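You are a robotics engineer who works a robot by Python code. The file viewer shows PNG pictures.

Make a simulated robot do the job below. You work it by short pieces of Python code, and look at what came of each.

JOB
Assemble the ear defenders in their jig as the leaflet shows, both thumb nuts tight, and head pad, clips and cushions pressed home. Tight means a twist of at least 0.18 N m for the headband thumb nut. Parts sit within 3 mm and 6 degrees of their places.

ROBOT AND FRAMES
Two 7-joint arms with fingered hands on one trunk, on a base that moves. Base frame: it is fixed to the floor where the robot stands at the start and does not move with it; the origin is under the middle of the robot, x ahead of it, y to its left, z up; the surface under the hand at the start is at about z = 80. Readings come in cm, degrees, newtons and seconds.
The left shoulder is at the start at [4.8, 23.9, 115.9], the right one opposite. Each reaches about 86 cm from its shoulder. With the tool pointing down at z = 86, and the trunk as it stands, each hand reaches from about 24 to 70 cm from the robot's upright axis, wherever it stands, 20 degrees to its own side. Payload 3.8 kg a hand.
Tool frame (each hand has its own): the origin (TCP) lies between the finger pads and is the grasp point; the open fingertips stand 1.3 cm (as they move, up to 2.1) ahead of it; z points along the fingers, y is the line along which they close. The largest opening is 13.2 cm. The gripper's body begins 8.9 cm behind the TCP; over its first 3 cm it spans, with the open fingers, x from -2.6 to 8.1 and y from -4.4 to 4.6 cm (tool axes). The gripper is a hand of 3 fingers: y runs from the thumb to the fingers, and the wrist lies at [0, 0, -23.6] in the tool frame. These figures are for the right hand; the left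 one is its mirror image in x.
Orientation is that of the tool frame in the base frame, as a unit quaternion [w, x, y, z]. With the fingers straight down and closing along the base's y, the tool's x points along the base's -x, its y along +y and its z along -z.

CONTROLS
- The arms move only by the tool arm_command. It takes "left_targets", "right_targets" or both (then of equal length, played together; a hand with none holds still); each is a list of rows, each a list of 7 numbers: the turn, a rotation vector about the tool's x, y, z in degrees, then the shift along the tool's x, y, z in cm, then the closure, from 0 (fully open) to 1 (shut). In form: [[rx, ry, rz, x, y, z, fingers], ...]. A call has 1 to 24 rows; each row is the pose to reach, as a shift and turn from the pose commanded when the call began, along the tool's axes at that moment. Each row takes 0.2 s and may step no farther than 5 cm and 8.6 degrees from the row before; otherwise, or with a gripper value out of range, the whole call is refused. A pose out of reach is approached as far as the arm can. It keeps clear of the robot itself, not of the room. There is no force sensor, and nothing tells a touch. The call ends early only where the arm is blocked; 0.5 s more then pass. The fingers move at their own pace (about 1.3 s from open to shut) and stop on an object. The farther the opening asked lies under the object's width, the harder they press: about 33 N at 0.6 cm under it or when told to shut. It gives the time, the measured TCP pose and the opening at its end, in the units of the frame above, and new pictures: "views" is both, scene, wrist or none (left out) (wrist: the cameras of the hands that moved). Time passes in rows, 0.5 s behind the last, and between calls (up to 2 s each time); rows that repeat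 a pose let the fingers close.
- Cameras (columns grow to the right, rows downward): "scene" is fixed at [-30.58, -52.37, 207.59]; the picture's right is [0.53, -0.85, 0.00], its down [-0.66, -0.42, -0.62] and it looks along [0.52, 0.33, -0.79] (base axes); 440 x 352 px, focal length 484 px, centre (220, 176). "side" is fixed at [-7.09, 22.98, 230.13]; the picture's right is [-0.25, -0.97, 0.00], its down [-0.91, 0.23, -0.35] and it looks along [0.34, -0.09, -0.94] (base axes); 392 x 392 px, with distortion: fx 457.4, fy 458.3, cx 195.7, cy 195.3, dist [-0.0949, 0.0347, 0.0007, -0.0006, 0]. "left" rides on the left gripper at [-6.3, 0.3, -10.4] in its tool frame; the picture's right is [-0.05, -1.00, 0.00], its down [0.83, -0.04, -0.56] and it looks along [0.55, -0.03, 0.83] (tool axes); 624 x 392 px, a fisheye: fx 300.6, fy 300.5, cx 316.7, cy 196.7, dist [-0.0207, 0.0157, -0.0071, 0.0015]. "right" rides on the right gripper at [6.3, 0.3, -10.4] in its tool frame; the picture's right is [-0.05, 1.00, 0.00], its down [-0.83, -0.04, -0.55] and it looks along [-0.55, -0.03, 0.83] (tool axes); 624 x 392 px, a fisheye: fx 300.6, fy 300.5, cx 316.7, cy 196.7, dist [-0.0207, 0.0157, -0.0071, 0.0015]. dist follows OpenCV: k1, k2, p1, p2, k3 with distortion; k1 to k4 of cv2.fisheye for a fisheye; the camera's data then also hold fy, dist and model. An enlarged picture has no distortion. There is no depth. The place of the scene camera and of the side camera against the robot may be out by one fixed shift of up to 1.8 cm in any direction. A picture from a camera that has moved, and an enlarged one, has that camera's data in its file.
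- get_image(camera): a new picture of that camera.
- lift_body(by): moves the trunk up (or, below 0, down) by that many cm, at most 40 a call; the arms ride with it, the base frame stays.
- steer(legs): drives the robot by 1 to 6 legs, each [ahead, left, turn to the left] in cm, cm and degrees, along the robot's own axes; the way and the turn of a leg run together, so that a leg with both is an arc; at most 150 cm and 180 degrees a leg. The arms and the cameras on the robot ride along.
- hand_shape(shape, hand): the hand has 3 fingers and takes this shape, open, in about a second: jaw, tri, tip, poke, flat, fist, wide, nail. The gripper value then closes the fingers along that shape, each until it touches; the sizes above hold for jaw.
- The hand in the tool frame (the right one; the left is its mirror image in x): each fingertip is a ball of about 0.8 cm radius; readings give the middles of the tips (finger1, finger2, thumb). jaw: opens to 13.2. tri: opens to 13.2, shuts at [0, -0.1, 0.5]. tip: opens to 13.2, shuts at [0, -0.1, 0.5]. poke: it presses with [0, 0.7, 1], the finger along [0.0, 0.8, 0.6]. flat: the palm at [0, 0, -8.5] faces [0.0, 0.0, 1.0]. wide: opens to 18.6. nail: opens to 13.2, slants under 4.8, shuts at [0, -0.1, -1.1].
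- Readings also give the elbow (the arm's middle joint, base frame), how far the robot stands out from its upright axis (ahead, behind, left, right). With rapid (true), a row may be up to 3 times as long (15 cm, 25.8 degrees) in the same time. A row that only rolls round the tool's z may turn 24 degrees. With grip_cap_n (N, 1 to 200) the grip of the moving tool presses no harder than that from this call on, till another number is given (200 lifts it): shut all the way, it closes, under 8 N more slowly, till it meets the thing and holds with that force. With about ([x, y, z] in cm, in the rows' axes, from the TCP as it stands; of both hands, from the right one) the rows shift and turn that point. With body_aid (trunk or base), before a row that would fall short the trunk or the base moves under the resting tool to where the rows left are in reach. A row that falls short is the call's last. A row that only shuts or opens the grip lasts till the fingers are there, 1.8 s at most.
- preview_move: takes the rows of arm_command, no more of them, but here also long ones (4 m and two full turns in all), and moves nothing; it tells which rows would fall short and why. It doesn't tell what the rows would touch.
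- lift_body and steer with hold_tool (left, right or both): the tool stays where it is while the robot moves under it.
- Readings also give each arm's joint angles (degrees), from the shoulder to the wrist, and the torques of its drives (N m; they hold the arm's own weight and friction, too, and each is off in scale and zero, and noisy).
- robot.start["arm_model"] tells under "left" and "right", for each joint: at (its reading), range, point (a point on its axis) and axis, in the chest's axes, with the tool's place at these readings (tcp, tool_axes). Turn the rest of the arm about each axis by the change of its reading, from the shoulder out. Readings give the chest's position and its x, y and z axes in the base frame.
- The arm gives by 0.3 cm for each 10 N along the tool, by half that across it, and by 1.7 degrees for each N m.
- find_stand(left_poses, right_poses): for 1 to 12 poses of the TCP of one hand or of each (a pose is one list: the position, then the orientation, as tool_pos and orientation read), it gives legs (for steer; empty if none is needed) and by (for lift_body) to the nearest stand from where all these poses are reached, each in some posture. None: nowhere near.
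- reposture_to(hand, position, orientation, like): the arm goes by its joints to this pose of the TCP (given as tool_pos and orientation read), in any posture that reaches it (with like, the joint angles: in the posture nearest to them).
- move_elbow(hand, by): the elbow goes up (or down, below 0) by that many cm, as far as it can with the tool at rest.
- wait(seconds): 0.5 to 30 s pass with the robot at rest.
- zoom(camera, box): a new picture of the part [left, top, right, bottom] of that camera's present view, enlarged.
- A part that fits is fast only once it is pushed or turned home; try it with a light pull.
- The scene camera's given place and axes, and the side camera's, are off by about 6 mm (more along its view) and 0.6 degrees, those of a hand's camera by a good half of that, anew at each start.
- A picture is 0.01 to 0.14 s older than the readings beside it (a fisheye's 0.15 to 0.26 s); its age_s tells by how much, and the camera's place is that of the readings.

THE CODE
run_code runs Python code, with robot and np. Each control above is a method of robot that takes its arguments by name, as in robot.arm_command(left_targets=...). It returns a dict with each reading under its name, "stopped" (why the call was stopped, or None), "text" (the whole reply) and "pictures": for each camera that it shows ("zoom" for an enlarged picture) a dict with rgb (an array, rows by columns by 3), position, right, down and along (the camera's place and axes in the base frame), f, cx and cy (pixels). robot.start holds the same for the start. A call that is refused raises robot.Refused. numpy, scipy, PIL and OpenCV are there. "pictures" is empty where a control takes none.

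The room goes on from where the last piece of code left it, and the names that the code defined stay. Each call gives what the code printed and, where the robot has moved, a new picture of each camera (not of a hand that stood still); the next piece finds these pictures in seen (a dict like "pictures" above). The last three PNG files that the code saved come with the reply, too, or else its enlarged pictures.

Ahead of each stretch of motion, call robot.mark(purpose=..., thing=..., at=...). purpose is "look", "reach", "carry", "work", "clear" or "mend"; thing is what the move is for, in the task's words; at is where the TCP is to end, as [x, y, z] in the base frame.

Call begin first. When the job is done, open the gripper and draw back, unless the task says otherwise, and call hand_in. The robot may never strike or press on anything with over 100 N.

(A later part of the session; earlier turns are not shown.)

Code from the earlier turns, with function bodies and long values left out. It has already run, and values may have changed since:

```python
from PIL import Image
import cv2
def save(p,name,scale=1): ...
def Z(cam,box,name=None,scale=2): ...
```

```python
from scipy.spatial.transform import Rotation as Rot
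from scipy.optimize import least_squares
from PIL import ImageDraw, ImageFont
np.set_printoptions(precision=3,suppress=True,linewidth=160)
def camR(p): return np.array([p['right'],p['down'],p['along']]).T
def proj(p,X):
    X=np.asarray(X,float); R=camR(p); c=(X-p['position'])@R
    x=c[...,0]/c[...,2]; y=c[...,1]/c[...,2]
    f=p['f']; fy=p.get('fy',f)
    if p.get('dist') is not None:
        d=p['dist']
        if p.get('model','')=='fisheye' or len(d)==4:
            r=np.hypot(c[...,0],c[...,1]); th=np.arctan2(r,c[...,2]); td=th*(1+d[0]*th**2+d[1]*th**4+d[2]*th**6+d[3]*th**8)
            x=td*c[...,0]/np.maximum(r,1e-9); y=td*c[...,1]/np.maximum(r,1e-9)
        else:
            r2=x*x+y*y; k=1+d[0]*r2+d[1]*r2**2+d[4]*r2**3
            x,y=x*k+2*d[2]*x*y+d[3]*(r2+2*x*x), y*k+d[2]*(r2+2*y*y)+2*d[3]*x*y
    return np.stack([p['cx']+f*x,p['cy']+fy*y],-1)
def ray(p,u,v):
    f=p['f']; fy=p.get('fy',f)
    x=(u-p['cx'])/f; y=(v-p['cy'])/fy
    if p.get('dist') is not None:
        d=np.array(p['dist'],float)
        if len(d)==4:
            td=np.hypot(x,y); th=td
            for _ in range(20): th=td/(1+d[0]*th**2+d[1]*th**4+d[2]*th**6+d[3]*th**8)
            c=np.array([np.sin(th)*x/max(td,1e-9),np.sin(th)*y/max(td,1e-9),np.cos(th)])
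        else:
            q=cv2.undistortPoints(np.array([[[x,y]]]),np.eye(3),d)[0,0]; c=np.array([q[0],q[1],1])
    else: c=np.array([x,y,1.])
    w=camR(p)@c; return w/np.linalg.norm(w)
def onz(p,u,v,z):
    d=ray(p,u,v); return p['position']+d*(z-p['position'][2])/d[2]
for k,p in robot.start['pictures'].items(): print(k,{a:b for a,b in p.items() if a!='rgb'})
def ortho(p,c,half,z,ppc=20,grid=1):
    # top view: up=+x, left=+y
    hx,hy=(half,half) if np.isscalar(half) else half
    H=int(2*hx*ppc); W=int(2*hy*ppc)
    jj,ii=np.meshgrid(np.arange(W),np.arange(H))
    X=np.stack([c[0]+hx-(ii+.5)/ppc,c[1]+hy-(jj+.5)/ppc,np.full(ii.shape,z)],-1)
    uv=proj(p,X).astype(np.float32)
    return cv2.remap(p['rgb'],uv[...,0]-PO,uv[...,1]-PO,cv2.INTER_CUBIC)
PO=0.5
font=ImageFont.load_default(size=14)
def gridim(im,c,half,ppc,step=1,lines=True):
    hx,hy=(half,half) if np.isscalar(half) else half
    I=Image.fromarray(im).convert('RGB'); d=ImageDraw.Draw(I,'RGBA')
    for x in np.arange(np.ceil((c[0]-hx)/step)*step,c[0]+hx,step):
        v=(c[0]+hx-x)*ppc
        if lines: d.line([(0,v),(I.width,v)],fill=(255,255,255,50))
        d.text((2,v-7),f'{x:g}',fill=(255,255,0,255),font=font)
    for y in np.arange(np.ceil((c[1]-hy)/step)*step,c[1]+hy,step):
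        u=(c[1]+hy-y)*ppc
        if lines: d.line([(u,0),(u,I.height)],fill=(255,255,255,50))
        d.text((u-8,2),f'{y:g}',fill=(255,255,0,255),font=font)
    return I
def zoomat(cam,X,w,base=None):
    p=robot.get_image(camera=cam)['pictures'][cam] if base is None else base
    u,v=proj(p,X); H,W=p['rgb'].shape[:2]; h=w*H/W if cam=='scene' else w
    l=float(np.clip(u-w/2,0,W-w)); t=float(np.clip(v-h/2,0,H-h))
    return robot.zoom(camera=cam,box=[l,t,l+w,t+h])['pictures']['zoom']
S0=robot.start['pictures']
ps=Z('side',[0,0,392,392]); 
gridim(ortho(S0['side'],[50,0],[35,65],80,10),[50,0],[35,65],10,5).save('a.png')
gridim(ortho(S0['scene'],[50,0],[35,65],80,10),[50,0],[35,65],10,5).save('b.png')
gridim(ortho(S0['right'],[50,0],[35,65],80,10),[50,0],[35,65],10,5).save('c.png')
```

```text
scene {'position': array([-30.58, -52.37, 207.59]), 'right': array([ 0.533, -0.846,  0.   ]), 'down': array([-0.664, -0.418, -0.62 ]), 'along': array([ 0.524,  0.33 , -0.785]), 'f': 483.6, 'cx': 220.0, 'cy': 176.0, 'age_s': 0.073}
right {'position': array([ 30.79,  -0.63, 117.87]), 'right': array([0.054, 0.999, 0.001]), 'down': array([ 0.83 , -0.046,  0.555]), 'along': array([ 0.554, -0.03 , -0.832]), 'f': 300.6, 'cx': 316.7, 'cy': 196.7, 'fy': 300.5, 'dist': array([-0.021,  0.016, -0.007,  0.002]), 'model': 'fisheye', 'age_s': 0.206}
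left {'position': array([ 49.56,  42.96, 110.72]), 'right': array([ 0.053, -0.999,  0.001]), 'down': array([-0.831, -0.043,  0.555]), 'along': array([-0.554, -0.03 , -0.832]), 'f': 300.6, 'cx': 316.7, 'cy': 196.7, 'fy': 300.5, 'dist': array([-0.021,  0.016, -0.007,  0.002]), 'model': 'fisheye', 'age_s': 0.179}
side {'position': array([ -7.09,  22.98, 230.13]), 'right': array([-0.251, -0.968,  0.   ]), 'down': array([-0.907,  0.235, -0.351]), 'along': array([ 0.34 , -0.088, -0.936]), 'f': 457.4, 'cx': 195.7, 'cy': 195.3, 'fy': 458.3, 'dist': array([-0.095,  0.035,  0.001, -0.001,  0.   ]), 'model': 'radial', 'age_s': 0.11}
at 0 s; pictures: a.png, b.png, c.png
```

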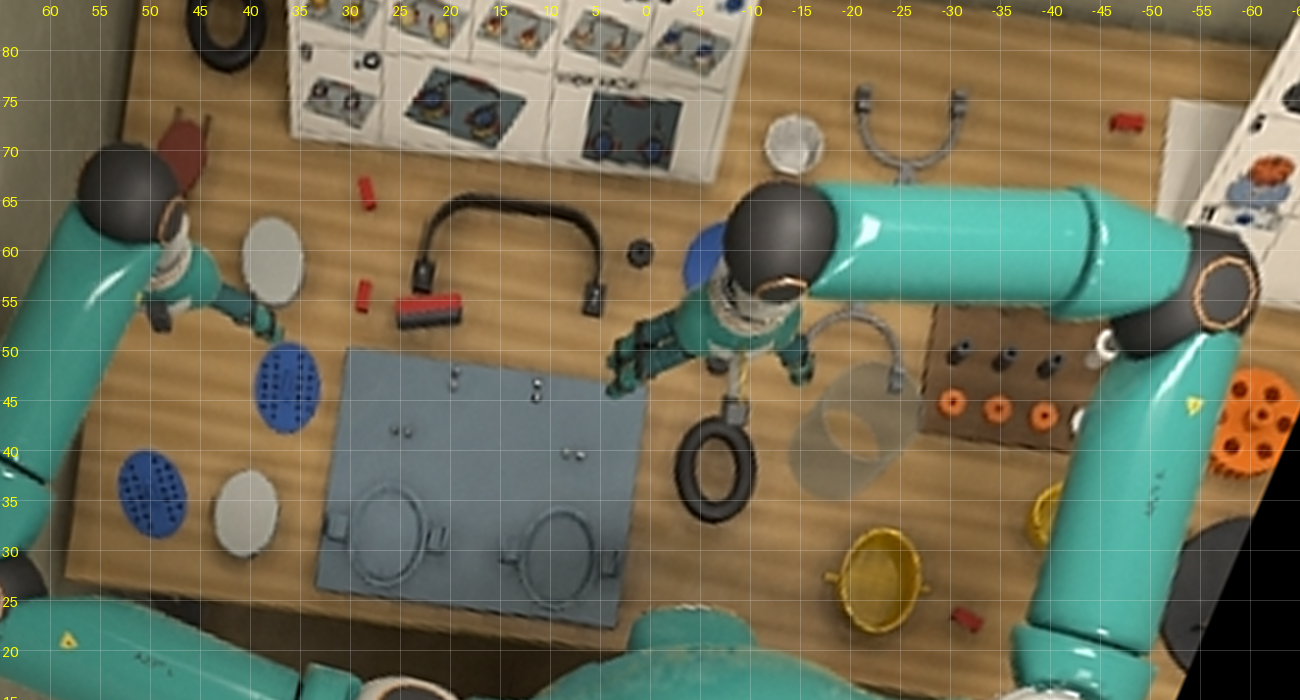

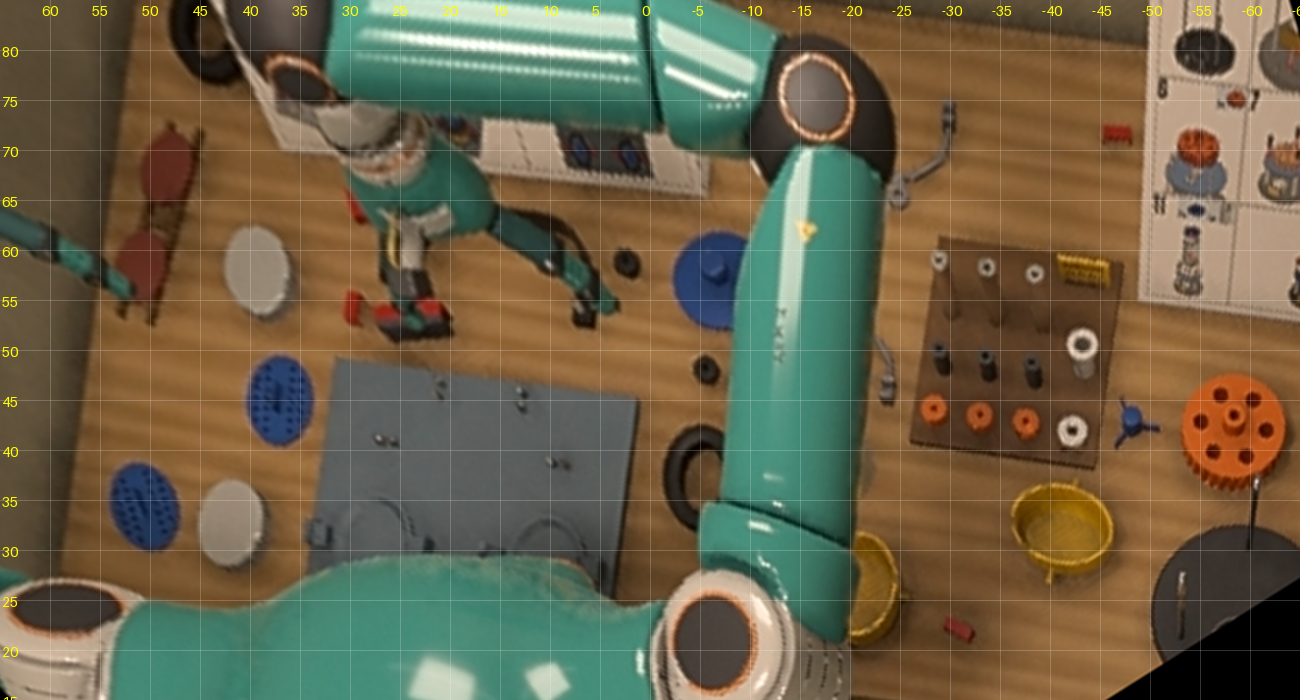

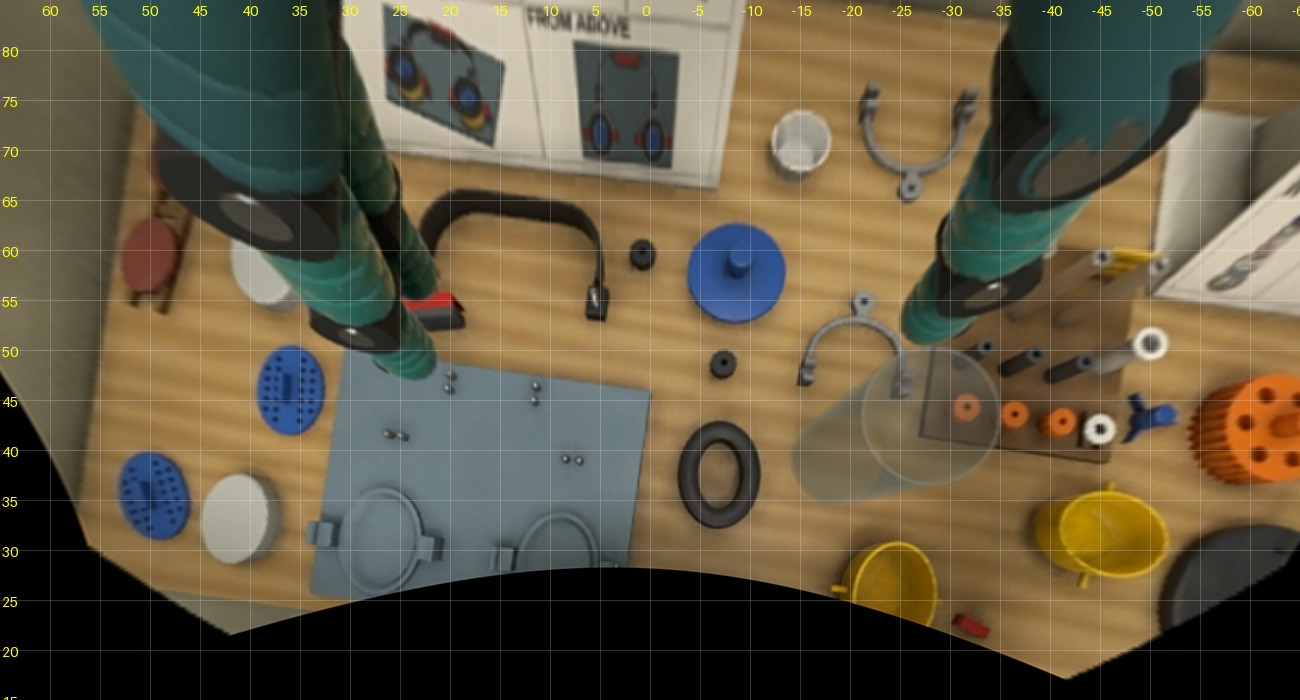

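```python
LIB={}
def ZA(cam,X,w,name=None):
    p=zoomat(cam,np.array(X,float),w); p['cam']=cam
    if name: LIB[name]=p
    return p
def show(p,c,half,z,name,ppc=None,step=1,lines=True):
    hx,hy=(half,half) if np.isscalar(half) else half
    ppc=ppc or int(500/max(hx,hy))
    I=gridim(ortho(p,c,half,z,ppc),c,half,ppc,step,lines)
    if name: I.save(name)
    return I
def tile(ims,name,cols=2):
    ims=[Image.fromarray(i) if isinstance(i,np.ndarray) else i for i in ims]
    w=max(i.width for i in ims); h=max(i.height for i in ims); rows=(len(ims)+cols-1)//cols
    T=Image.new('RGB',(w*cols,h*rows))
    for k,i in enumerate(ims): T.paste(i,((k%cols)*w,(k//cols)*h))
    T.save(name)
ims=[]
for cam,w in [('side',72),('scene',80),('right',130),('left',150)]:
    p=ZA(cam,[43,16,81.5],w,cam+'_pins'); print(cam,p['f'],p['rgb'].shape,p['position'],p['along'])
    ims.append(show(p,[43,16.5],[7,12],81.7,None,ppc=32))
tile(ims,'a.png')
```

```text
side 2487.6 (392, 392, 3) [ -7.09  22.98 230.13] [ 0.34  -0.088 -0.936]
scene 2659.6 (352, 440, 3) [-30.58 -52.37 207.59] [ 0.524  0.33  -0.785]
right 990.5 (624, 624, 3) [ 30.79  -0.63 117.87] [ 0.554 -0.03  -0.832]
left 488.0 (624, 624, 3) [ 49.56  42.96 110.72] [-0.554 -0.03  -0.832]
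at 0 s; pictures: a.png
```

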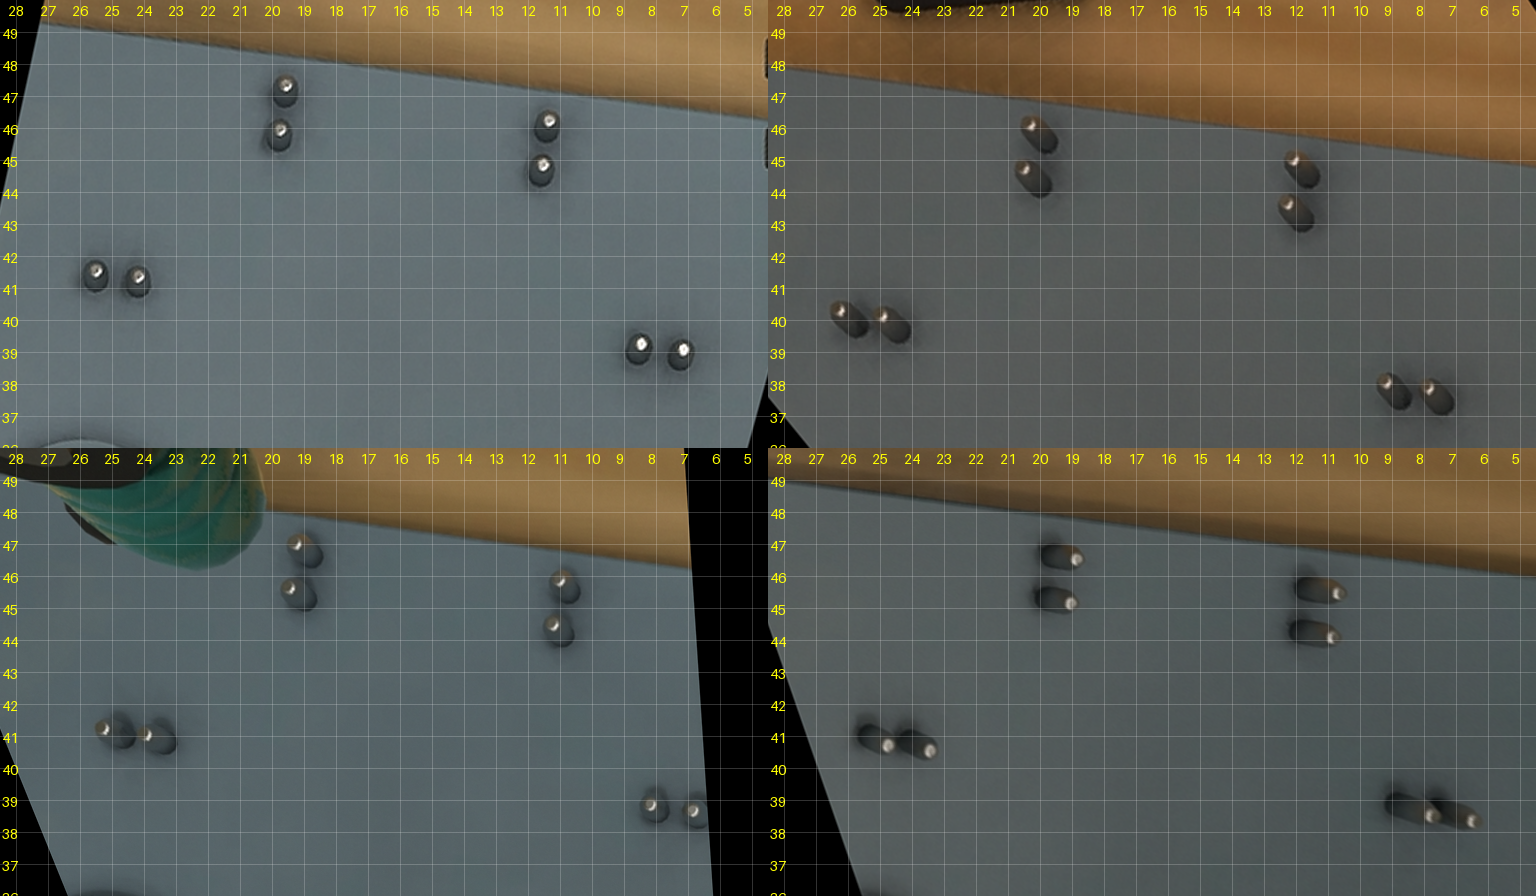

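```python
ims=[]
for nm,c in [('g1',[46.2,36.2,80.3]),('g2',[35.6,49.8,80.3])]:
  for cam,w in [('side',65),('scene',73),('right',70),('left',100)]:
    p=ZA(cam,c,w,cam+'_'+nm)
    ims.append(show(p,c,6,80.3,None,ppc=32))
tile(ims,'a.png',4)
ims=[]
for nm,c in [('n1',[59.4,1,81.2]),('n2',[48.3,-6.8,81.2]),('o1',[43.5,-34.5,82])]:
  for cam,w in [('side',65),('scene',73),('right',100)]:
    p=ZA(cam,c,w,cam+'_'+nm)
    ims.append(show(p,c,7,c[2],None,ppc=30))
tile(ims,'b.png',3)
```

```text
at 0 s; pictures: a.png, b.png
```

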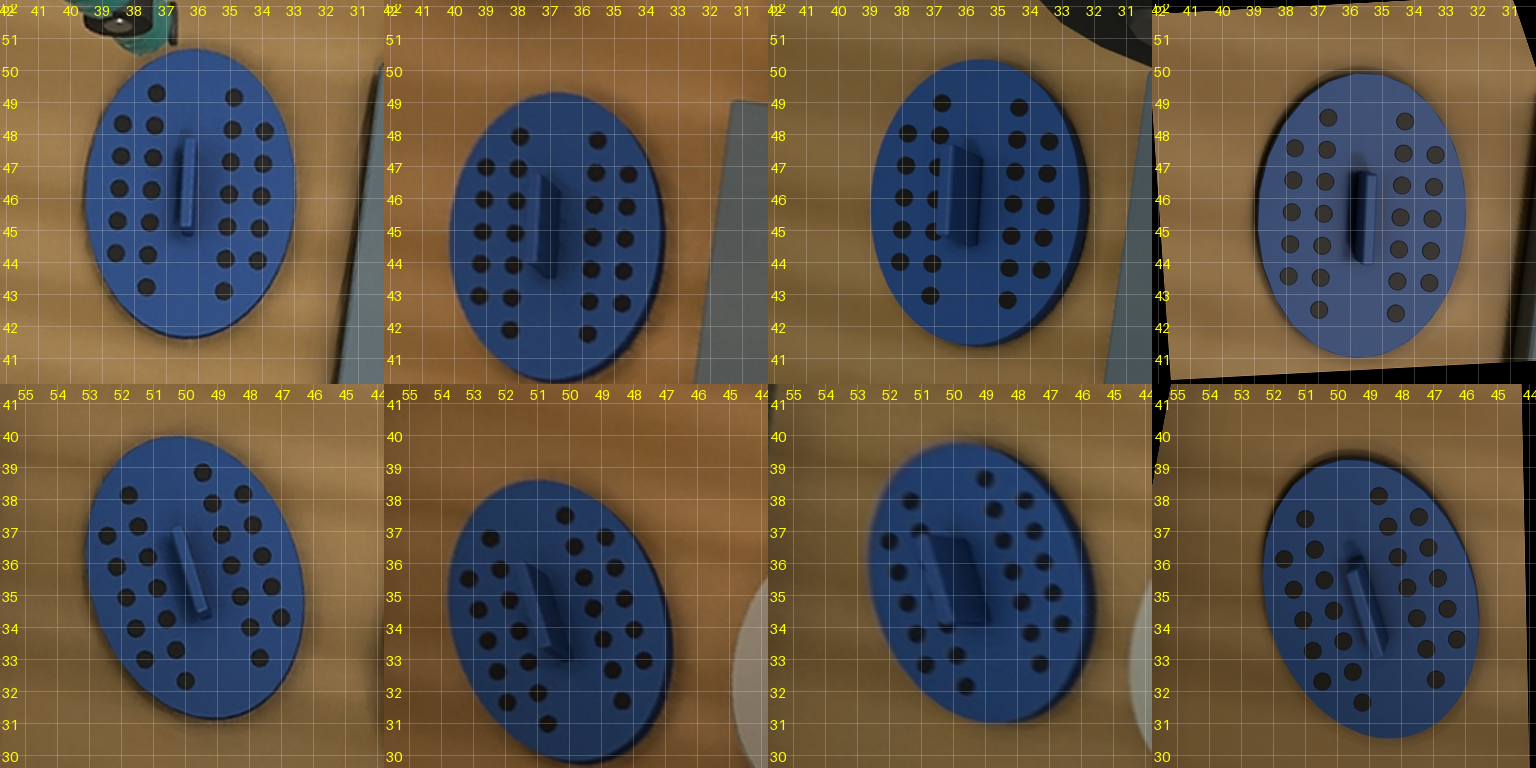

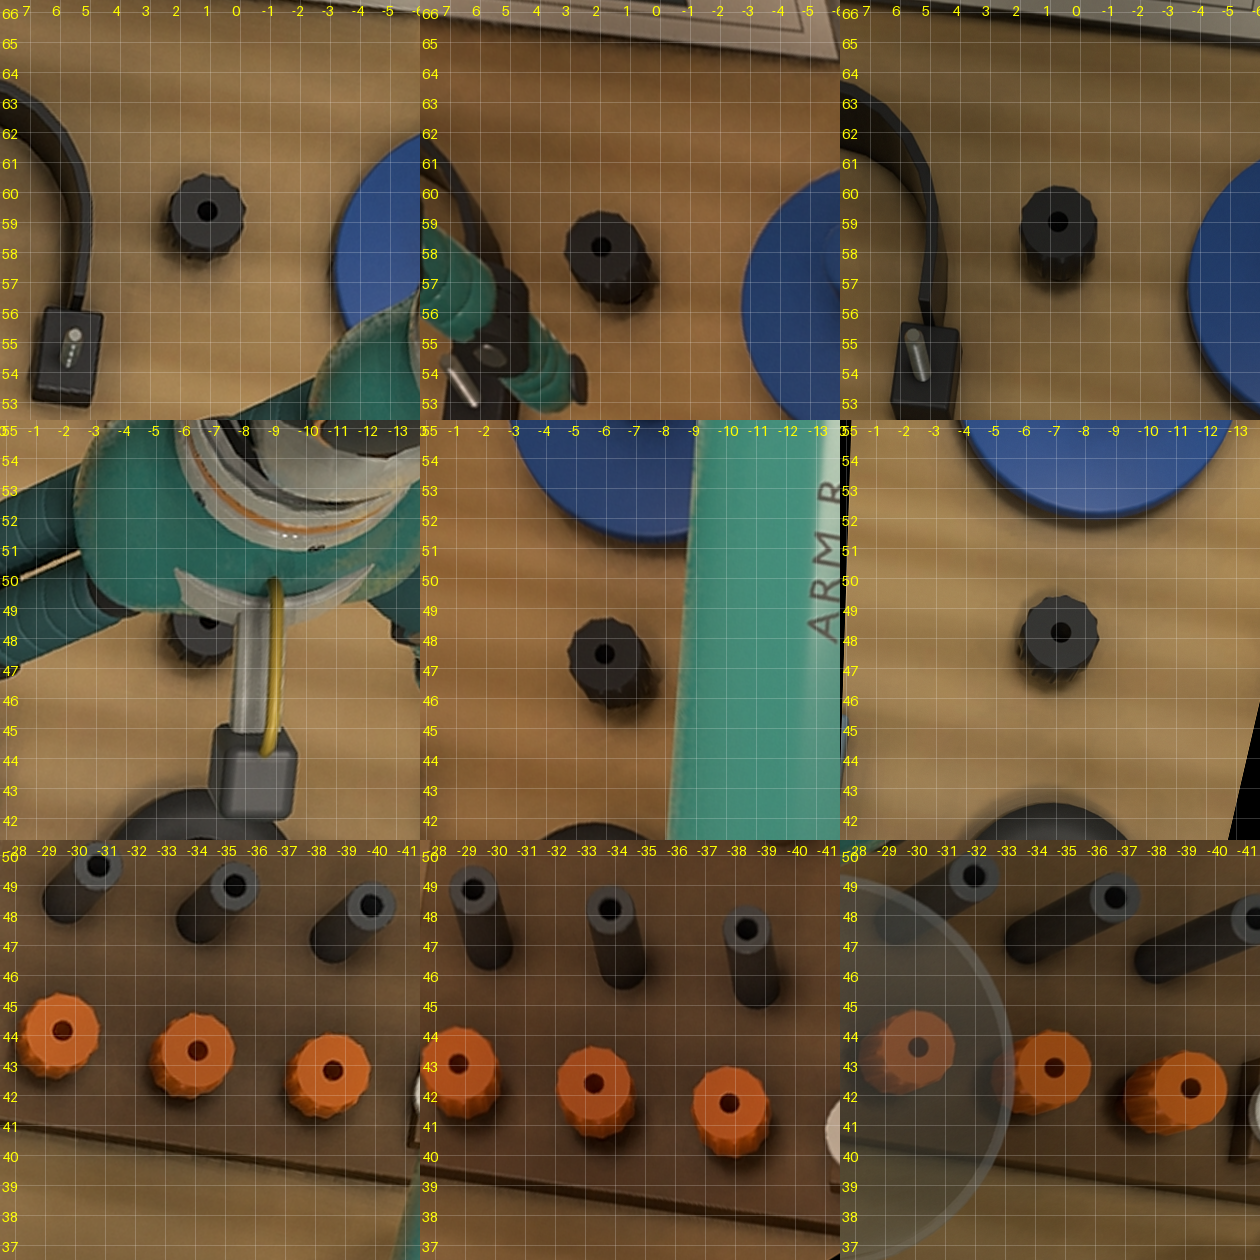

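```python
DEL={c:np.zeros(6) for c in ['side','scene','right','left']}
def corr(p,D=None):
    d=(DEL if D is None else D)[p['cam']]
    R=camR(p); q=dict(p); q['position']=p['position']+R@d[:3]
    R2=R@Rot.from_rotvec(np.radians(d[3:])).as_matrix()
    q['right'],q['down'],q['along']=R2.T; return q
def blob(p,X,rad,kind='dark',it=3,ch=None,ppc=80):
    # centroid of a blob near X (world, in the frame of picture p as given); returns pixel
    X=np.array(X,float)
    for _ in range(it):
        im=ortho(p,X,rad,X[2],ppc).astype(float)
        g=im.sum(-1) if ch is None else im[...,ch]
        n=g.shape[0]; yy,xx=np.mgrid[:n,:g.shape[1]]; m=np.hypot(yy-n/2+.5,xx-g.shape[1]/2+.5)<n/2
        if kind=='dark': g=-g
        hi=np.percentile(g[m],97); lo=np.percentile(g[m],35)
        w=np.clip((g-lo)/(hi-lo+1e-9)-0.35,0,0.3)*m
        X[0]+=rad-((w*yy).sum()/w.sum()+.5)/ppc; X[1]+=rad-((w*xx).sum()/w.sum()+.5)/ppc
    return proj(p,X),X
OBS=[] # (picture, name, uv, sigma_cm)
def addblob(pn,name,X,rad,kind='dark',ch=None,sig=0.02,use_corr=False):
    p=LIB[pn]; uv,X2=blob(corr(p) if use_corr else p,X,rad,kind,ch=ch); OBS.append((pn,name,uv,sig)); return X2
pins={'side':[(47.35,19.55),(45.95,19.72),(46.25,11.3),(44.85,11.5),(41.55,25.5),(41.35,24.15),(39.25,8.45),(39.08,7.1)],
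'scene':[(46.08,20.3),(44.68,20.48),(45.0,12.05),(43.6,12.25),(40.28,26.25),(40.1,24.92),(38.0,9.2),(37.85,7.85)],
'right':[(47.0,19.2),(45.6,19.42),(45.87,10.97),(44.5,11.2),(41.2,25.25),(41.03,23.9),(38.87,8.13),(38.7,6.8)],
'left':[(46.55,18.87),(45.15,19.05),(45.45,10.68),(44.08,10.87),(40.73,24.75),(40.55,23.43),(38.52,7.75),(38.35,6.45)]}
for cam,l in pins.items():
    for k,(x,y) in enumerate(l): addblob(cam+'_pins','pin%d'%k,[x,y,81.7],0.3,'bright',sig=0.04)
g={'g1':{'side':[(49.3,37.3),(49.17,34.87),(43.25,37.6),(43.1,35.2),(48.33,38.35),(44.07,34.15)],'scene':[(47.95,37.95),(47.83,35.5),(41.9,38.25),(41.78,35.82),(47,39),(42.73,34.75)],
'right':[(49,36.75),(48.85,34.35),(42.97,37.12),(42.83,34.7),(48.05,37.83),(43.8,33.65)],'left':[(48.55,36.7),(48.42,34.3),(42.53,36.98),(42.4,34.58),(47.58,37.75),(43.35,33.53)]},
'g2':{'side':[(38.15,51.78),(38.85,49.45),(32.35,50),(33.05,47.68),(36.9,52.45),(34.3,47)],'scene':[(36.8,52.48),(37.5,50.13),(31,50.68),(31.7,48.35),(35.55,53.15),(32.97,47.68)],
'right':[(37.95,51.35),(38.65,49.02),(32.15,49.6),(32.88,47.3),(36.7,52.02),(34.12,46.62)],'left':[(37.4,51.02),(38.12,48.73),(31.68,49.25),(32.38,46.93),(36.15,51.68),(33.63,46.28)]}}
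for gn,dd in g.items():
    for cam,l in dd.items():
        for k,(x,y) in enumerate(l): addblob(cam+'_'+gn,gn+'_%d'%k,[x,y,80.3],0.48,'dark',ch=2,sig=0.02 if not(cam=='right' and gn=='g2') else 0.05)
for cam,(x,y) in {'side':(59.38,1.07),'scene':(58.2,1.95),'right':(59.03,0.73)}.items(): addblob(cam+'_n1','n1',[x,y,81.2],0.6)
for cam,(x,y) in {'scene':(47.5,-5.95),'right':(48.23,-7.15)}.items(): addblob(cam+'_n2','n2',[x,y,81.2],0.6)
for cam,l in {'side':[(43.5,-34.1),(42.83,-38.6),(49,-35.35)],'scene':[(42.4,-33.3),(41.75,-37.82),(48.2,-33.83)],'right':[(42.93,-34.65),(42.25,-39.2),(48.6,-36.7)]}.items():
    for k,(x,y) in enumerate(l): addblob(cam+'_o1','o%d'%k,[x,y,82],0.6)
PTS={}
def tri(lst):
    A=np.zeros((3,3));b=np.zeros(3)
    for p,uv in lst:
        d=ray(p,*uv); M=np.eye(3)-np.outer(d,d); A+=M; b+=M@p['position']
    return np.linalg.solve(A,b)
PRI={'side':(1.0,0.6),'scene':(1.0,0.6),'right':(0.22,0.3),'left':(0.22,0.3)}
def bundle(verbose=True,extra=None):
    names=sorted({o[1] for o in OBS}); names=[n for n in names if sum(o[1]==n for o in OBS)>1]
    obs=[o for o in OBS if o[1] in names]; cams=list(DEL)
    X0=np.array([tri([(corr(LIB[o[0]]),o[2]) for o in obs if o[1]==n]) for n in names])
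    # rays in camera frame
    rc=np.array([camR(LIB[o[0]]).T@ray(LIB[o[0]],*o[2]) for o in obs]); Rs=np.array([camR(LIB[o[0]]) for o in obs]); Ps=np.array([LIB[o[0]]['position'] for o in obs])
    ci=np.array([cams.index(LIB[o[0]]['cam']) for o in obs]); pi=np.array([names.index(o[1]) for o in obs]); sg=np.array([o[3] for o in obs])
    # per-stand pose noise of the hand cameras
    keys=[(LIB[o[0]]['cam'],)+tuple(np.round(LIB[o[0]]['position'],2)) if LIB[o[0]]['cam'] in('left','right') else None for o in obs]
    uk=sorted({k for k in keys if k}); ki=np.array([uk.index(k) if k else len(uk) for k in keys])
    def res(x):
        D=x[:24].reshape(4,6); X=x[24:24+3*len(names)].reshape(-1,3); E=np.vstack([x[24+3*len(names):].reshape(-1,6),np.zeros(6)])
        Dd=D[ci]+E[ki]
        dR=Rot.from_rotvec(np.radians(Dd[:,3:])).apply(rc); w=np.einsum('nij,nj->ni',Rs,dR); P=Ps+np.einsum('nij,nj->ni',Rs,Dd[:,:3])
        e=np.cross(X[pi]-P,w)/sg[:,None]
        pr=np.concatenate([np.r_[D[k,:3]/PRI[c][0],D[k,3:]/PRI[c][1]] for k,c in enumerate(cams)])
        out=[e.ravel(),pr,(E[:-1]/np.array([.03,.03,.03,.06,.06,.06])).ravel()]
        if extra: out.append(extra(dict(zip(names,X)),dict(zip(cams,D))))
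        return np.concatenate(out)
    x0=np.r_[np.concatenate([DEL[c] for c in cams]),X0.ravel(),np.zeros(6*len(uk))]
    s=least_squares(res,x0,loss='soft_l1',f_scale=2.5)
    cov=np.linalg.inv(s.jac.T@s.jac); sd=np.sqrt(np.diag(cov))
    for k,c in enumerate(cams):
        DEL[c]=s.x[6*k:6*k+6]
        if verbose: print(c,DEL[c],'+-',sd[6*k:6*k+6])
    for k,n in enumerate(names): PTS[n]=s.x[24+3*k:27+3*k]
    e=np.linalg.norm(s.fun[:3*len(obs)].reshape(-1,3),axis=1)*sg
    if verbose:
        print('rms',np.sqrt((e**2).mean()),'worst',[(obs[i][0],obs[i][1],round(e[i],3)) for i in np.argsort(-e)[:4]])
        print('sd pin0',sd[24+3*names.index('pin0'):][:3])
bundle()
for n,X in PTS.items(): print(n,X)
```

```text
side [ 0.314 -0.078  0.468 -0.192  0.12  -0.041] +- [0.468 0.572 0.546 0.226 0.185 0.177]
scene [ 0.492 -0.152  0.63  -0.059  0.261  0.016] +- [0.461 0.468 0.604 0.183 0.175 0.191]
right [-0.076 -0.158 -0.059 -0.006  0.068 -0.24 ] +- [0.18  0.178 0.17  0.196 0.168 0.183]
left [-0.085 -0.066 -0.136  0.021 -0.01   0.179] +- [0.19  0.185 0.181 0.241 0.192 0.182]
rms 0.01070513005925423 worst [('side_pins', 'pin7', np.float64(0.032)), ('right_pins', 'pin6', np.float64(0.032)), ('side_pins', 'pin6', np.float64(0.032)), ('right_pins', 'pin7', np.float64(0.031))]
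sd pin0 [0.2   0.193 0.242]
g1_0 [48.635 36.704 80.227]
g1_1 [48.509 34.293 80.231]
g1_2 [42.608 37.018 80.25 ]
g1_3 [42.482 34.608 80.252]
g1_4 [47.683 37.759 80.232]
g1_5 [43.434 33.552 80.247]
g2_0 [37.511 51.109 80.285]
g2_1 [38.219 48.806 80.278]
g2_2 [31.746 49.344 80.284]
g2_3 [32.456 47.038 80.282]
g2_4 [36.254 51.776 80.29 ]
g2_5 [33.711 46.373 80.279]
n1 [58.455  0.705 81.635]
n2 [47.838 -7.123 81.655]
o0 [ 42.7   -34.231  82.516]
o1 [ 42.041 -38.71   82.523]
o2 [ 47.68  -34.958  83.768]
pin0 [46.582 18.99  81.887]
pin1 [45.215 19.172 81.891]
pin2 [45.499 10.838 81.869]
pin3 [44.123 11.024 81.874]
pin4 [40.814 24.891 81.916]
pin5 [40.637 23.579 81.906]
pin6 [38.563  7.973 81.884]
pin7 [38.386  6.66  81.887]
at 0 s; pictures: none, as the robot has not moved
```

```python
def V(cam,c,half,z,w,ppc=None,name=None,step=1):
    p=ZA(cam,[c[0],c[1],z],w,name); return show(corr(p),c,half,z,None,ppc=ppc,step=step)
ims=[V('side',[58,14],[8,13],82,85,ppc=40,name='side_hb'),V('right',[58,14],[8,13],82,170,ppc=40,name='right_hb')]
tile(ims,'a.png',1)
ims=[V(cam,[54.5,22.5],[4,7],82,w,ppc=55,name=cam+'_pad') for cam,w in [('side',65),('scene',73),('right',100),('left',100)]]
tile(ims,'b.png',2)
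```

```text
at 0 s; pictures: a.png, b.png
```

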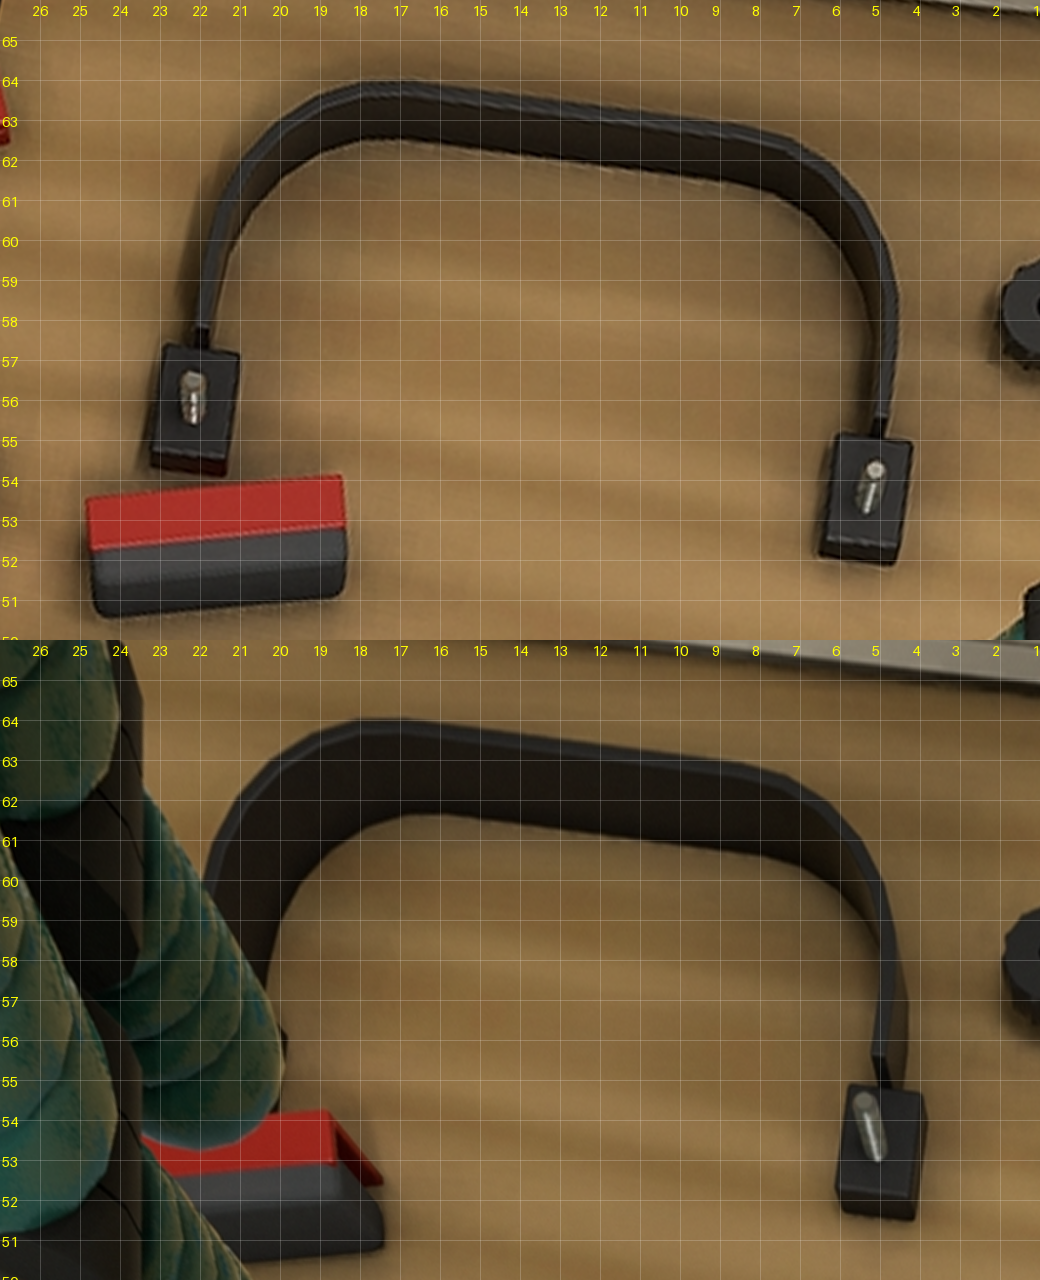

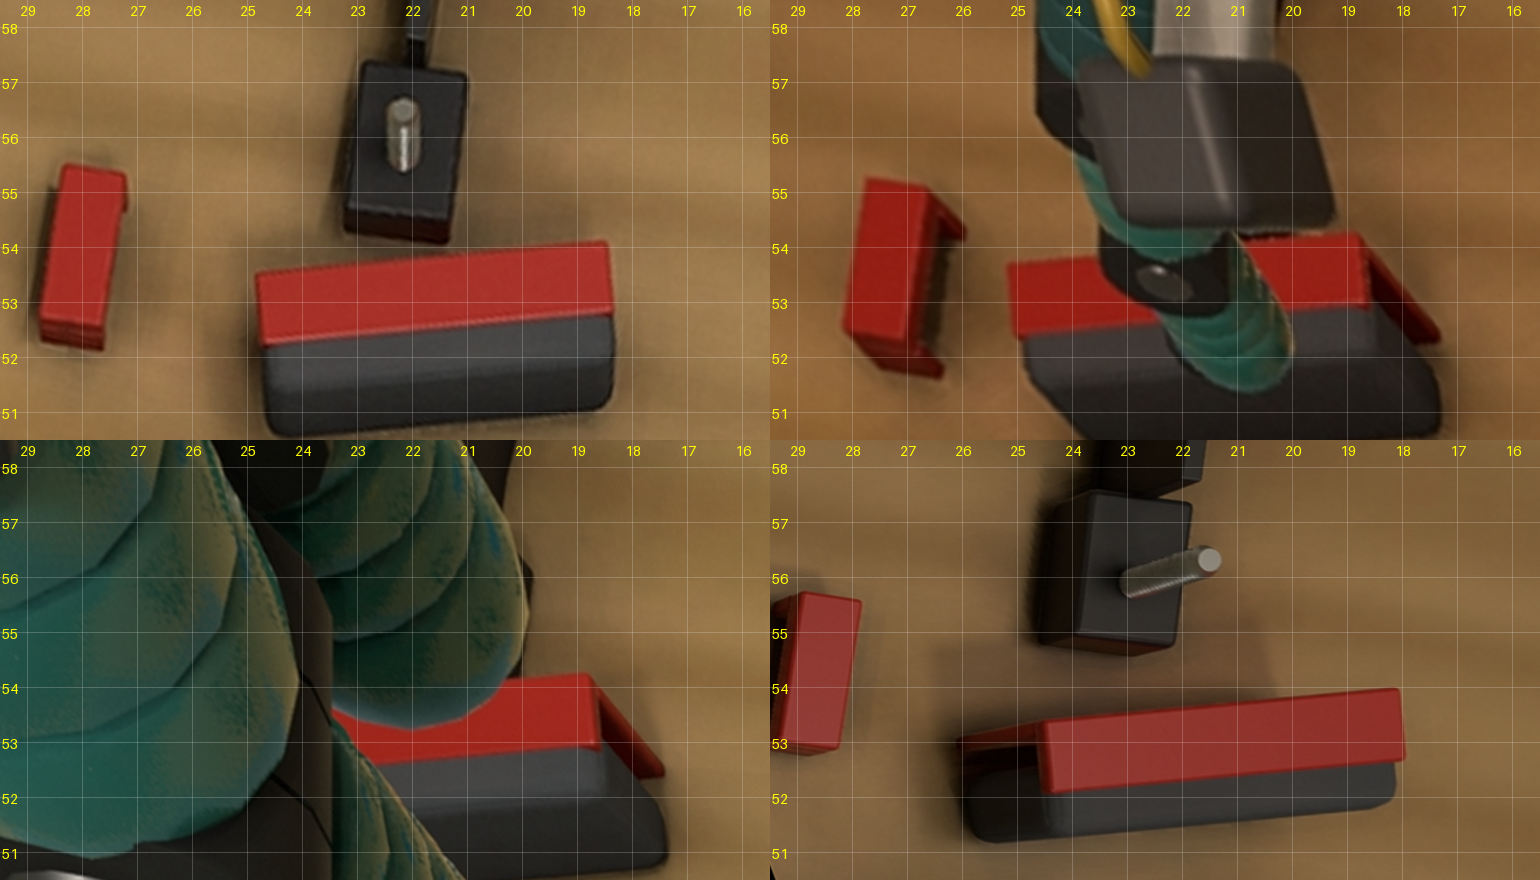

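```python
def T(*l,pr=True):
    lst=[(corr(LIB[n]),proj(corr(LIB[n]),np.array(X,float))) for n,X in l]
    X=tri(lst); e=[np.linalg.norm(np.cross(X-p['position'],ray(p,*uv))) for p,uv in lst]
    if pr: print(X,'err',np.round(e,3))
    return X
def OZ(n,X,z):
    p=corr(LIB[n]); return onz(p,*proj(p,np.array(X,float)),z)
print('studs'); T(('side_pad',(56.5,22.17,82)),('left_pad',(56.33,21.53,82))); T(('side_hb',(54.28,5.1,82)),('right_hb',(54.5,5.4,82)))
print('block'); T(('side_pad',(57.42,22.92,82)),('left_pad',(57.57,23.68,82))); T(('side_pad',(54.58,21.33,82)),('left_pad',(54.78,22.15,82)))
T(('side_hb',(55.2,6.08,82)),('right_hb',(54.93,5.8,82)))
print('band end'); T(('side_hb',(55.6,4.93,82)),('right_hb',(55.6,5.0,82)))
print('pad'); T(('side_pad',(54.1,18.48,82)),('scene_pad',(54.27,18.83,82)),('right_pad',(54.25,18.82,82)),('left_pad',(54,18.08,82)))
T(('side_pad',(53.52,24.85,82)),('scene_pad',(53.7,25.2,82)),('left_pad',(53.38,24.55,82)))
T(('side_pad',(52.8,18.36,82)),('scene_pad',(52.95,18.65,82)),('left_pad',(52.7,17.97,82)))
T(('scene_pad',(52.3,17.33,82)),('right_pad',(52.4,17.42,82)))
print('clip'); T(('side_pad',(55.52,28.35,82)),('scene_pad',(55.27,27.77,82)),('left_pad',(55.73,28.87,82)))
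ims=[V(cam,[31,25.5],[6.5,8],81,w,ppc=45,name=cam+'_nestL') for cam,w in [('side',65),('scene',73),('right',120),('left',130)]]
tile(ims,'a.png',2)
ims=[V(cam,[29,8.7],[6.5,8],81,w,ppc=45,name=cam+'_nestR') for cam,w in [('side',65),('scene',73),('right',150),('left',130)]]
tile(ims,'b.png',2)
```

```text
studs
[56.125 22.18  82.869] err [0.004 0.004]
[53.865  5.231 82.966] err [0.011 0.011]
block
[57.882 22.933 80.899] err [0.011 0.011]
[55.    21.337 80.905] err [0.029 0.029]
[55.611  5.98  80.999] err [0.004 0.004]
band end
[55.522  4.968 82.134] err [0.019 0.019]
pad
[53.903 18.522 82.519] err [0.029 0.004 0.014 0.02 ]
[53.319 24.863 82.512] err [0.018 0.02  0.013]
[52.631 18.378 82.459] err [0.021 0.003 0.021]
[53.65  18.472 79.931] err [0.008 0.008]
clip
[55.93  28.392 81.018] err [0.004 0.006 0.008]
at 0 s; pictures: a.png, b.png
```

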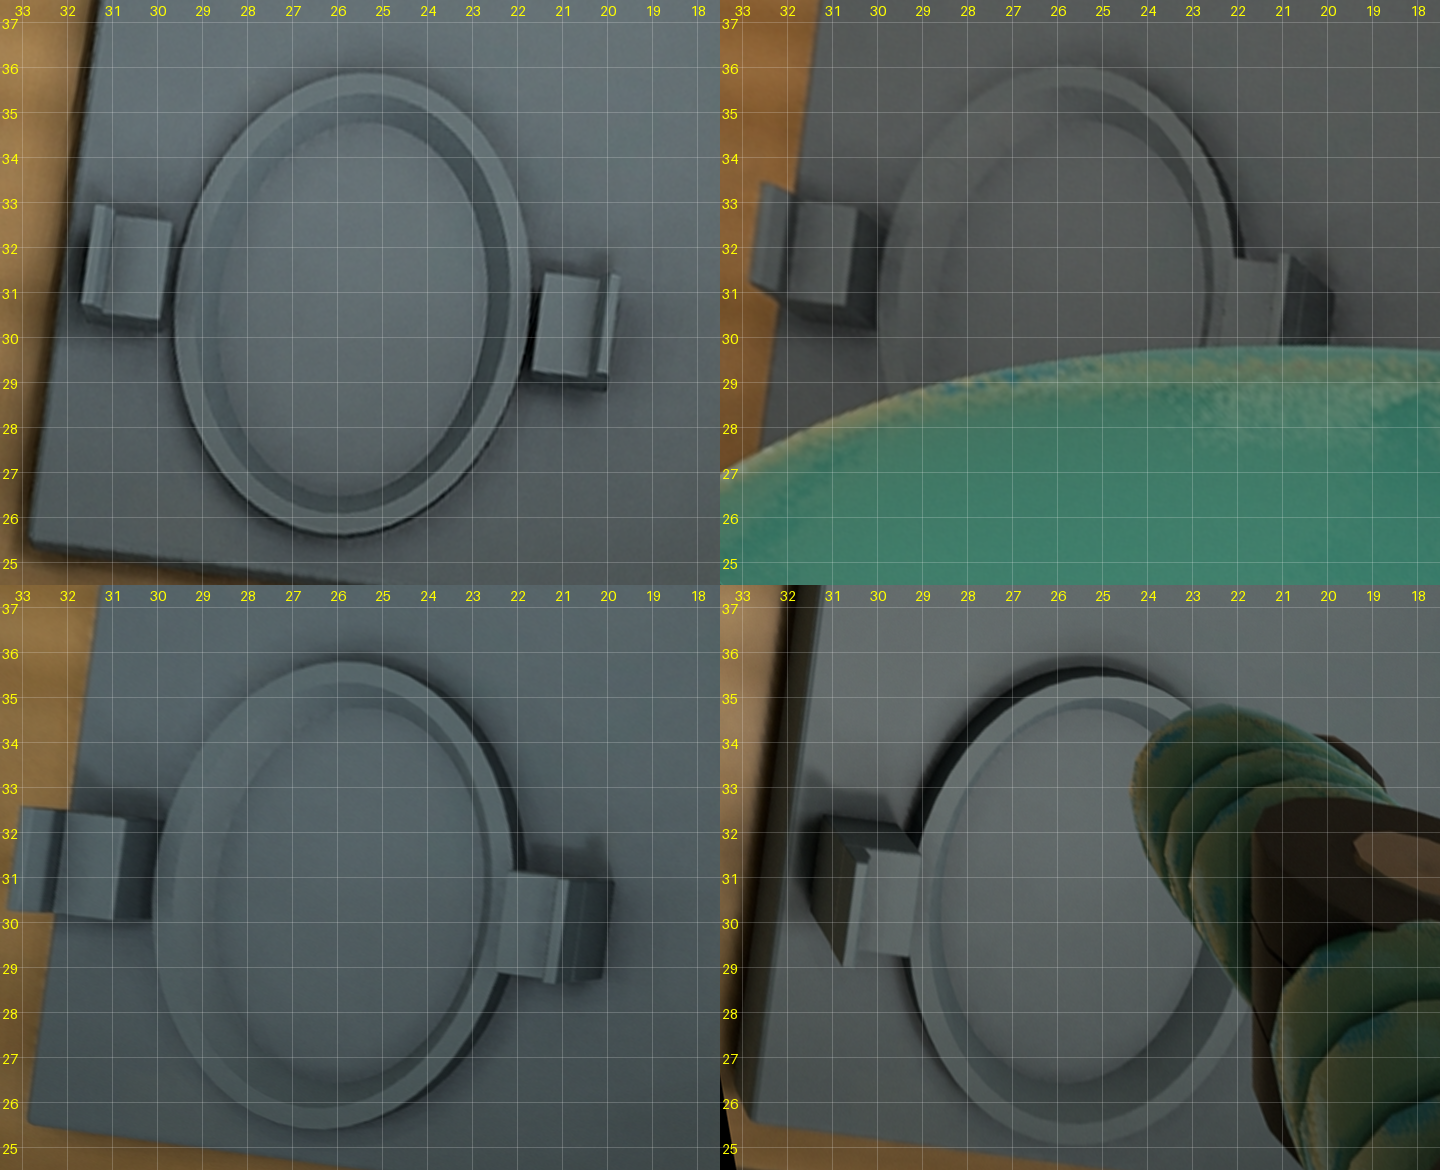

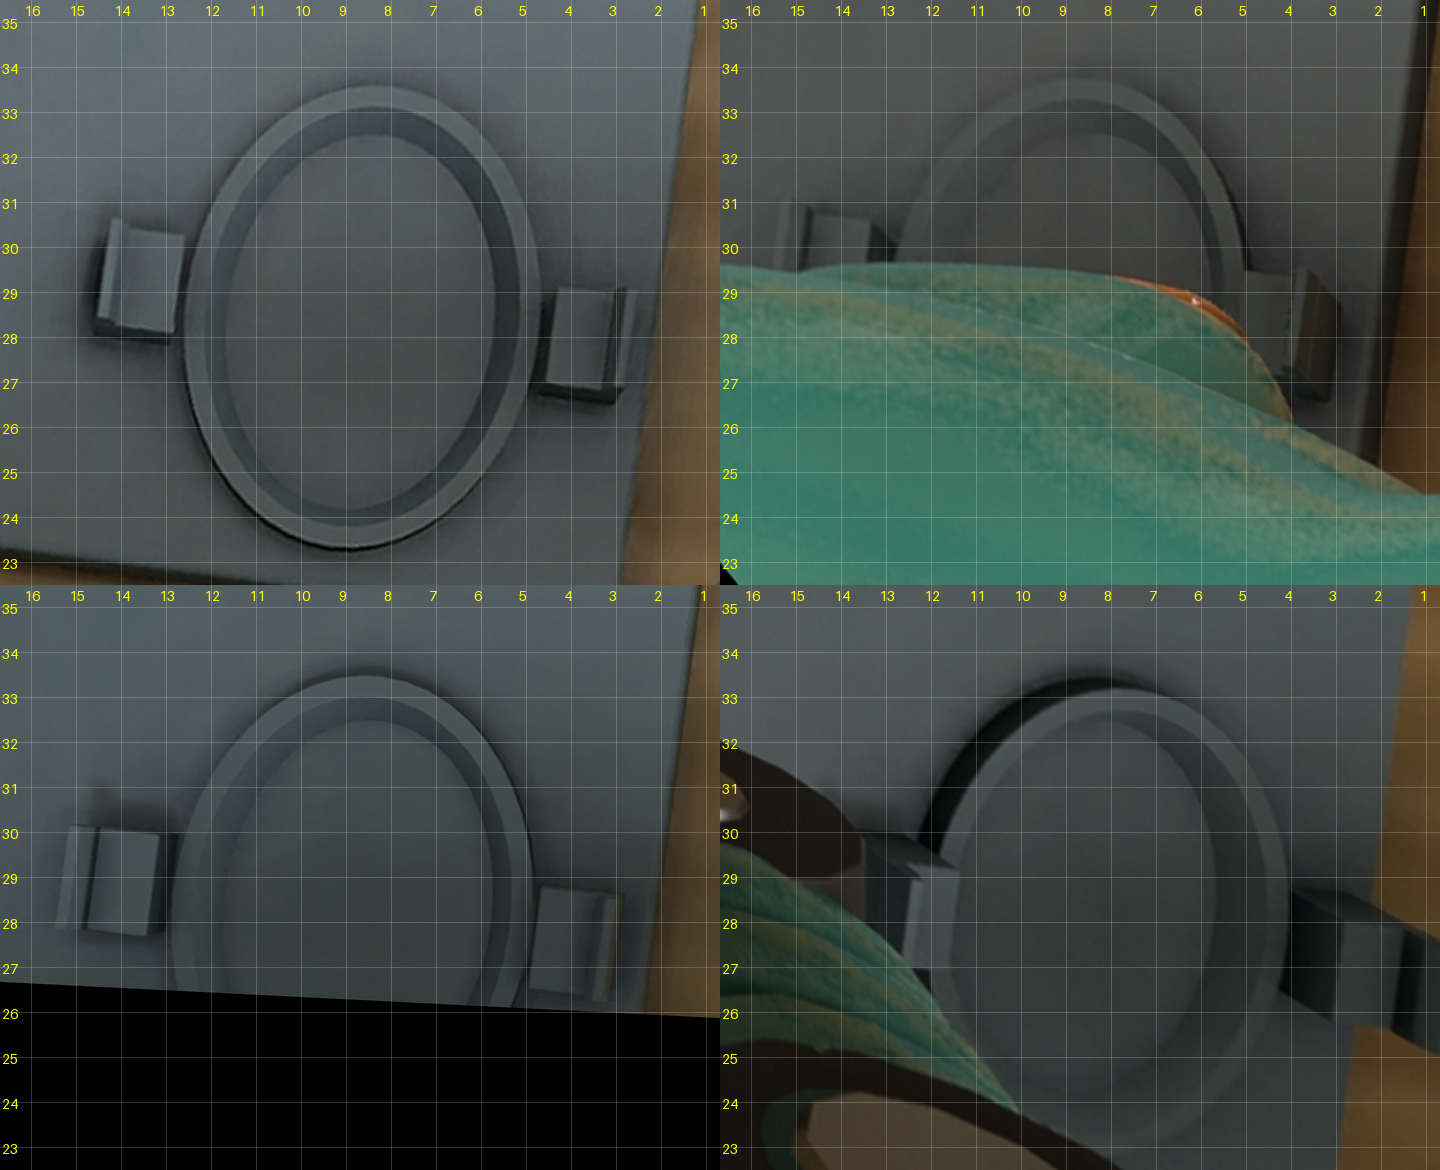

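```python
def jigframe():
    global JO,JA,JU,JV
    a=(PTS['pin4']+PTS['pin5'])/2; b=(PTS['pin6']+PTS['pin7'])/2
    JO=(a+b)/2; JO[2]=0; JV=(a-b); JV[2]=0; JV/=np.linalg.norm(JV); JU=np.array([JV[1],-JV[0],0]); JA=np.degrees(np.arctan2(JU[1],JU[0]))
jigframe(); print(JO,JA)
def J(u,v,z): return JO+u*JU+v*JV+np.array([0,0,z])
def Ji(X): X=np.array(X,float); return np.array([(X-JO)@JU,(X-JO)@JV,X[2]])
for k in range(8): print(Ji(PTS['pin%d'%k]))
print('rest',Ji(T(('side_nestL',(32.58,29.72,81)),('right_nestL',(32.33,30.78,81)),('left_nestL',(31.57,29.05,81)),('scene_nestL',(32.92,30.5,81)))))
print('rest',Ji(T(('side_nestL',(30.42,29.98,81)),('right_nestL',(30.08,31.05,81)),('left_nestL',(29.25,29.3,81)),('scene_nestL',(30.72,30.72,81)))))
print('lip',Ji(T(('side_nestL',(32.97,31.38,81)),('right_nestL',(32.6,33.03,81)),('scene_nestL',(33.47,32.55,81)))))
print('rest2',Ji(T(('side_nestL',(31.45,21.42,81)),('right_nestL',(31.17,22.15,81)),('scene_nestL',(31.8,22.15,81)))))
print('rest3',Ji(T(('side_nestR',(30.27,12.62,81)),('right_nestR',(29.97,13.18,81)),('scene_nestR',(30.6,13.2,81)))))
print('rest4',Ji(T(('side_nestR',(29.13,4.3,81)),('right_nestR',(28.82,4.6,81)))))
print('corner',Ji(T(('side_nestL',(25.5,32.85,81)),('right_nestL',(25.53,32.88,81)),('left_nestL',(25.6,32.8,81)))))
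ims=[V(cam,[49.5,-20],[7,8],80.5,w,ppc=45,name=cam+'_yokeA') for cam,w in [('side',65),('scene',73),('right',100)]]
tile(ims,'a.png',2)
ims=[V(cam,[70,-26],[7,8],80.5,w,ppc=45,name=cam+'_yokeB') for cam,w in [('side',65),('scene',73),('right',100)]]
tile(ims,'b.png',2)
```

```text
[39.6   15.776  0.   ] -7.5778690344488355
[ 6.497  4.107 81.887]
[ 5.118  4.107 81.891]
[ 6.498 -4.116 81.869]
[ 5.11  -4.114 81.874]
[ 0.001  9.196 81.916]
[-0.001  7.871 81.906]
[ 0.001 -7.871 81.884]
[-0.001 -9.196 81.887]
[32.28  29.664 82.257] err [0.037 0.032 0.052 0.002]
rest [-9.087 12.802 82.257]
[30.105 29.906 82.277] err [0.02  0.032 0.022 0.031]
rest [-11.276  12.755  82.277]
[32.486 31.271 82.904] err [0.03  0.017 0.02 ]
lip [-9.095 14.421 82.904]
[31.161 21.423 82.203] err [0.029 0.018 0.035]
rest2 [-9.11   4.485 82.203]
[30.013 12.69  82.123] err [0.03  0.066 0.087]
rest3 [-9.097 -4.323 82.123]
[28.87   4.443 82.067] err [0.004 0.004]
rest4 [ -9.142 -12.649  82.067]
[25.537 32.839 80.994] err [0.043 0.034 0.062]
corner [-16.191  15.059  80.994]
at 0 s; pictures: a.png, b.png
```

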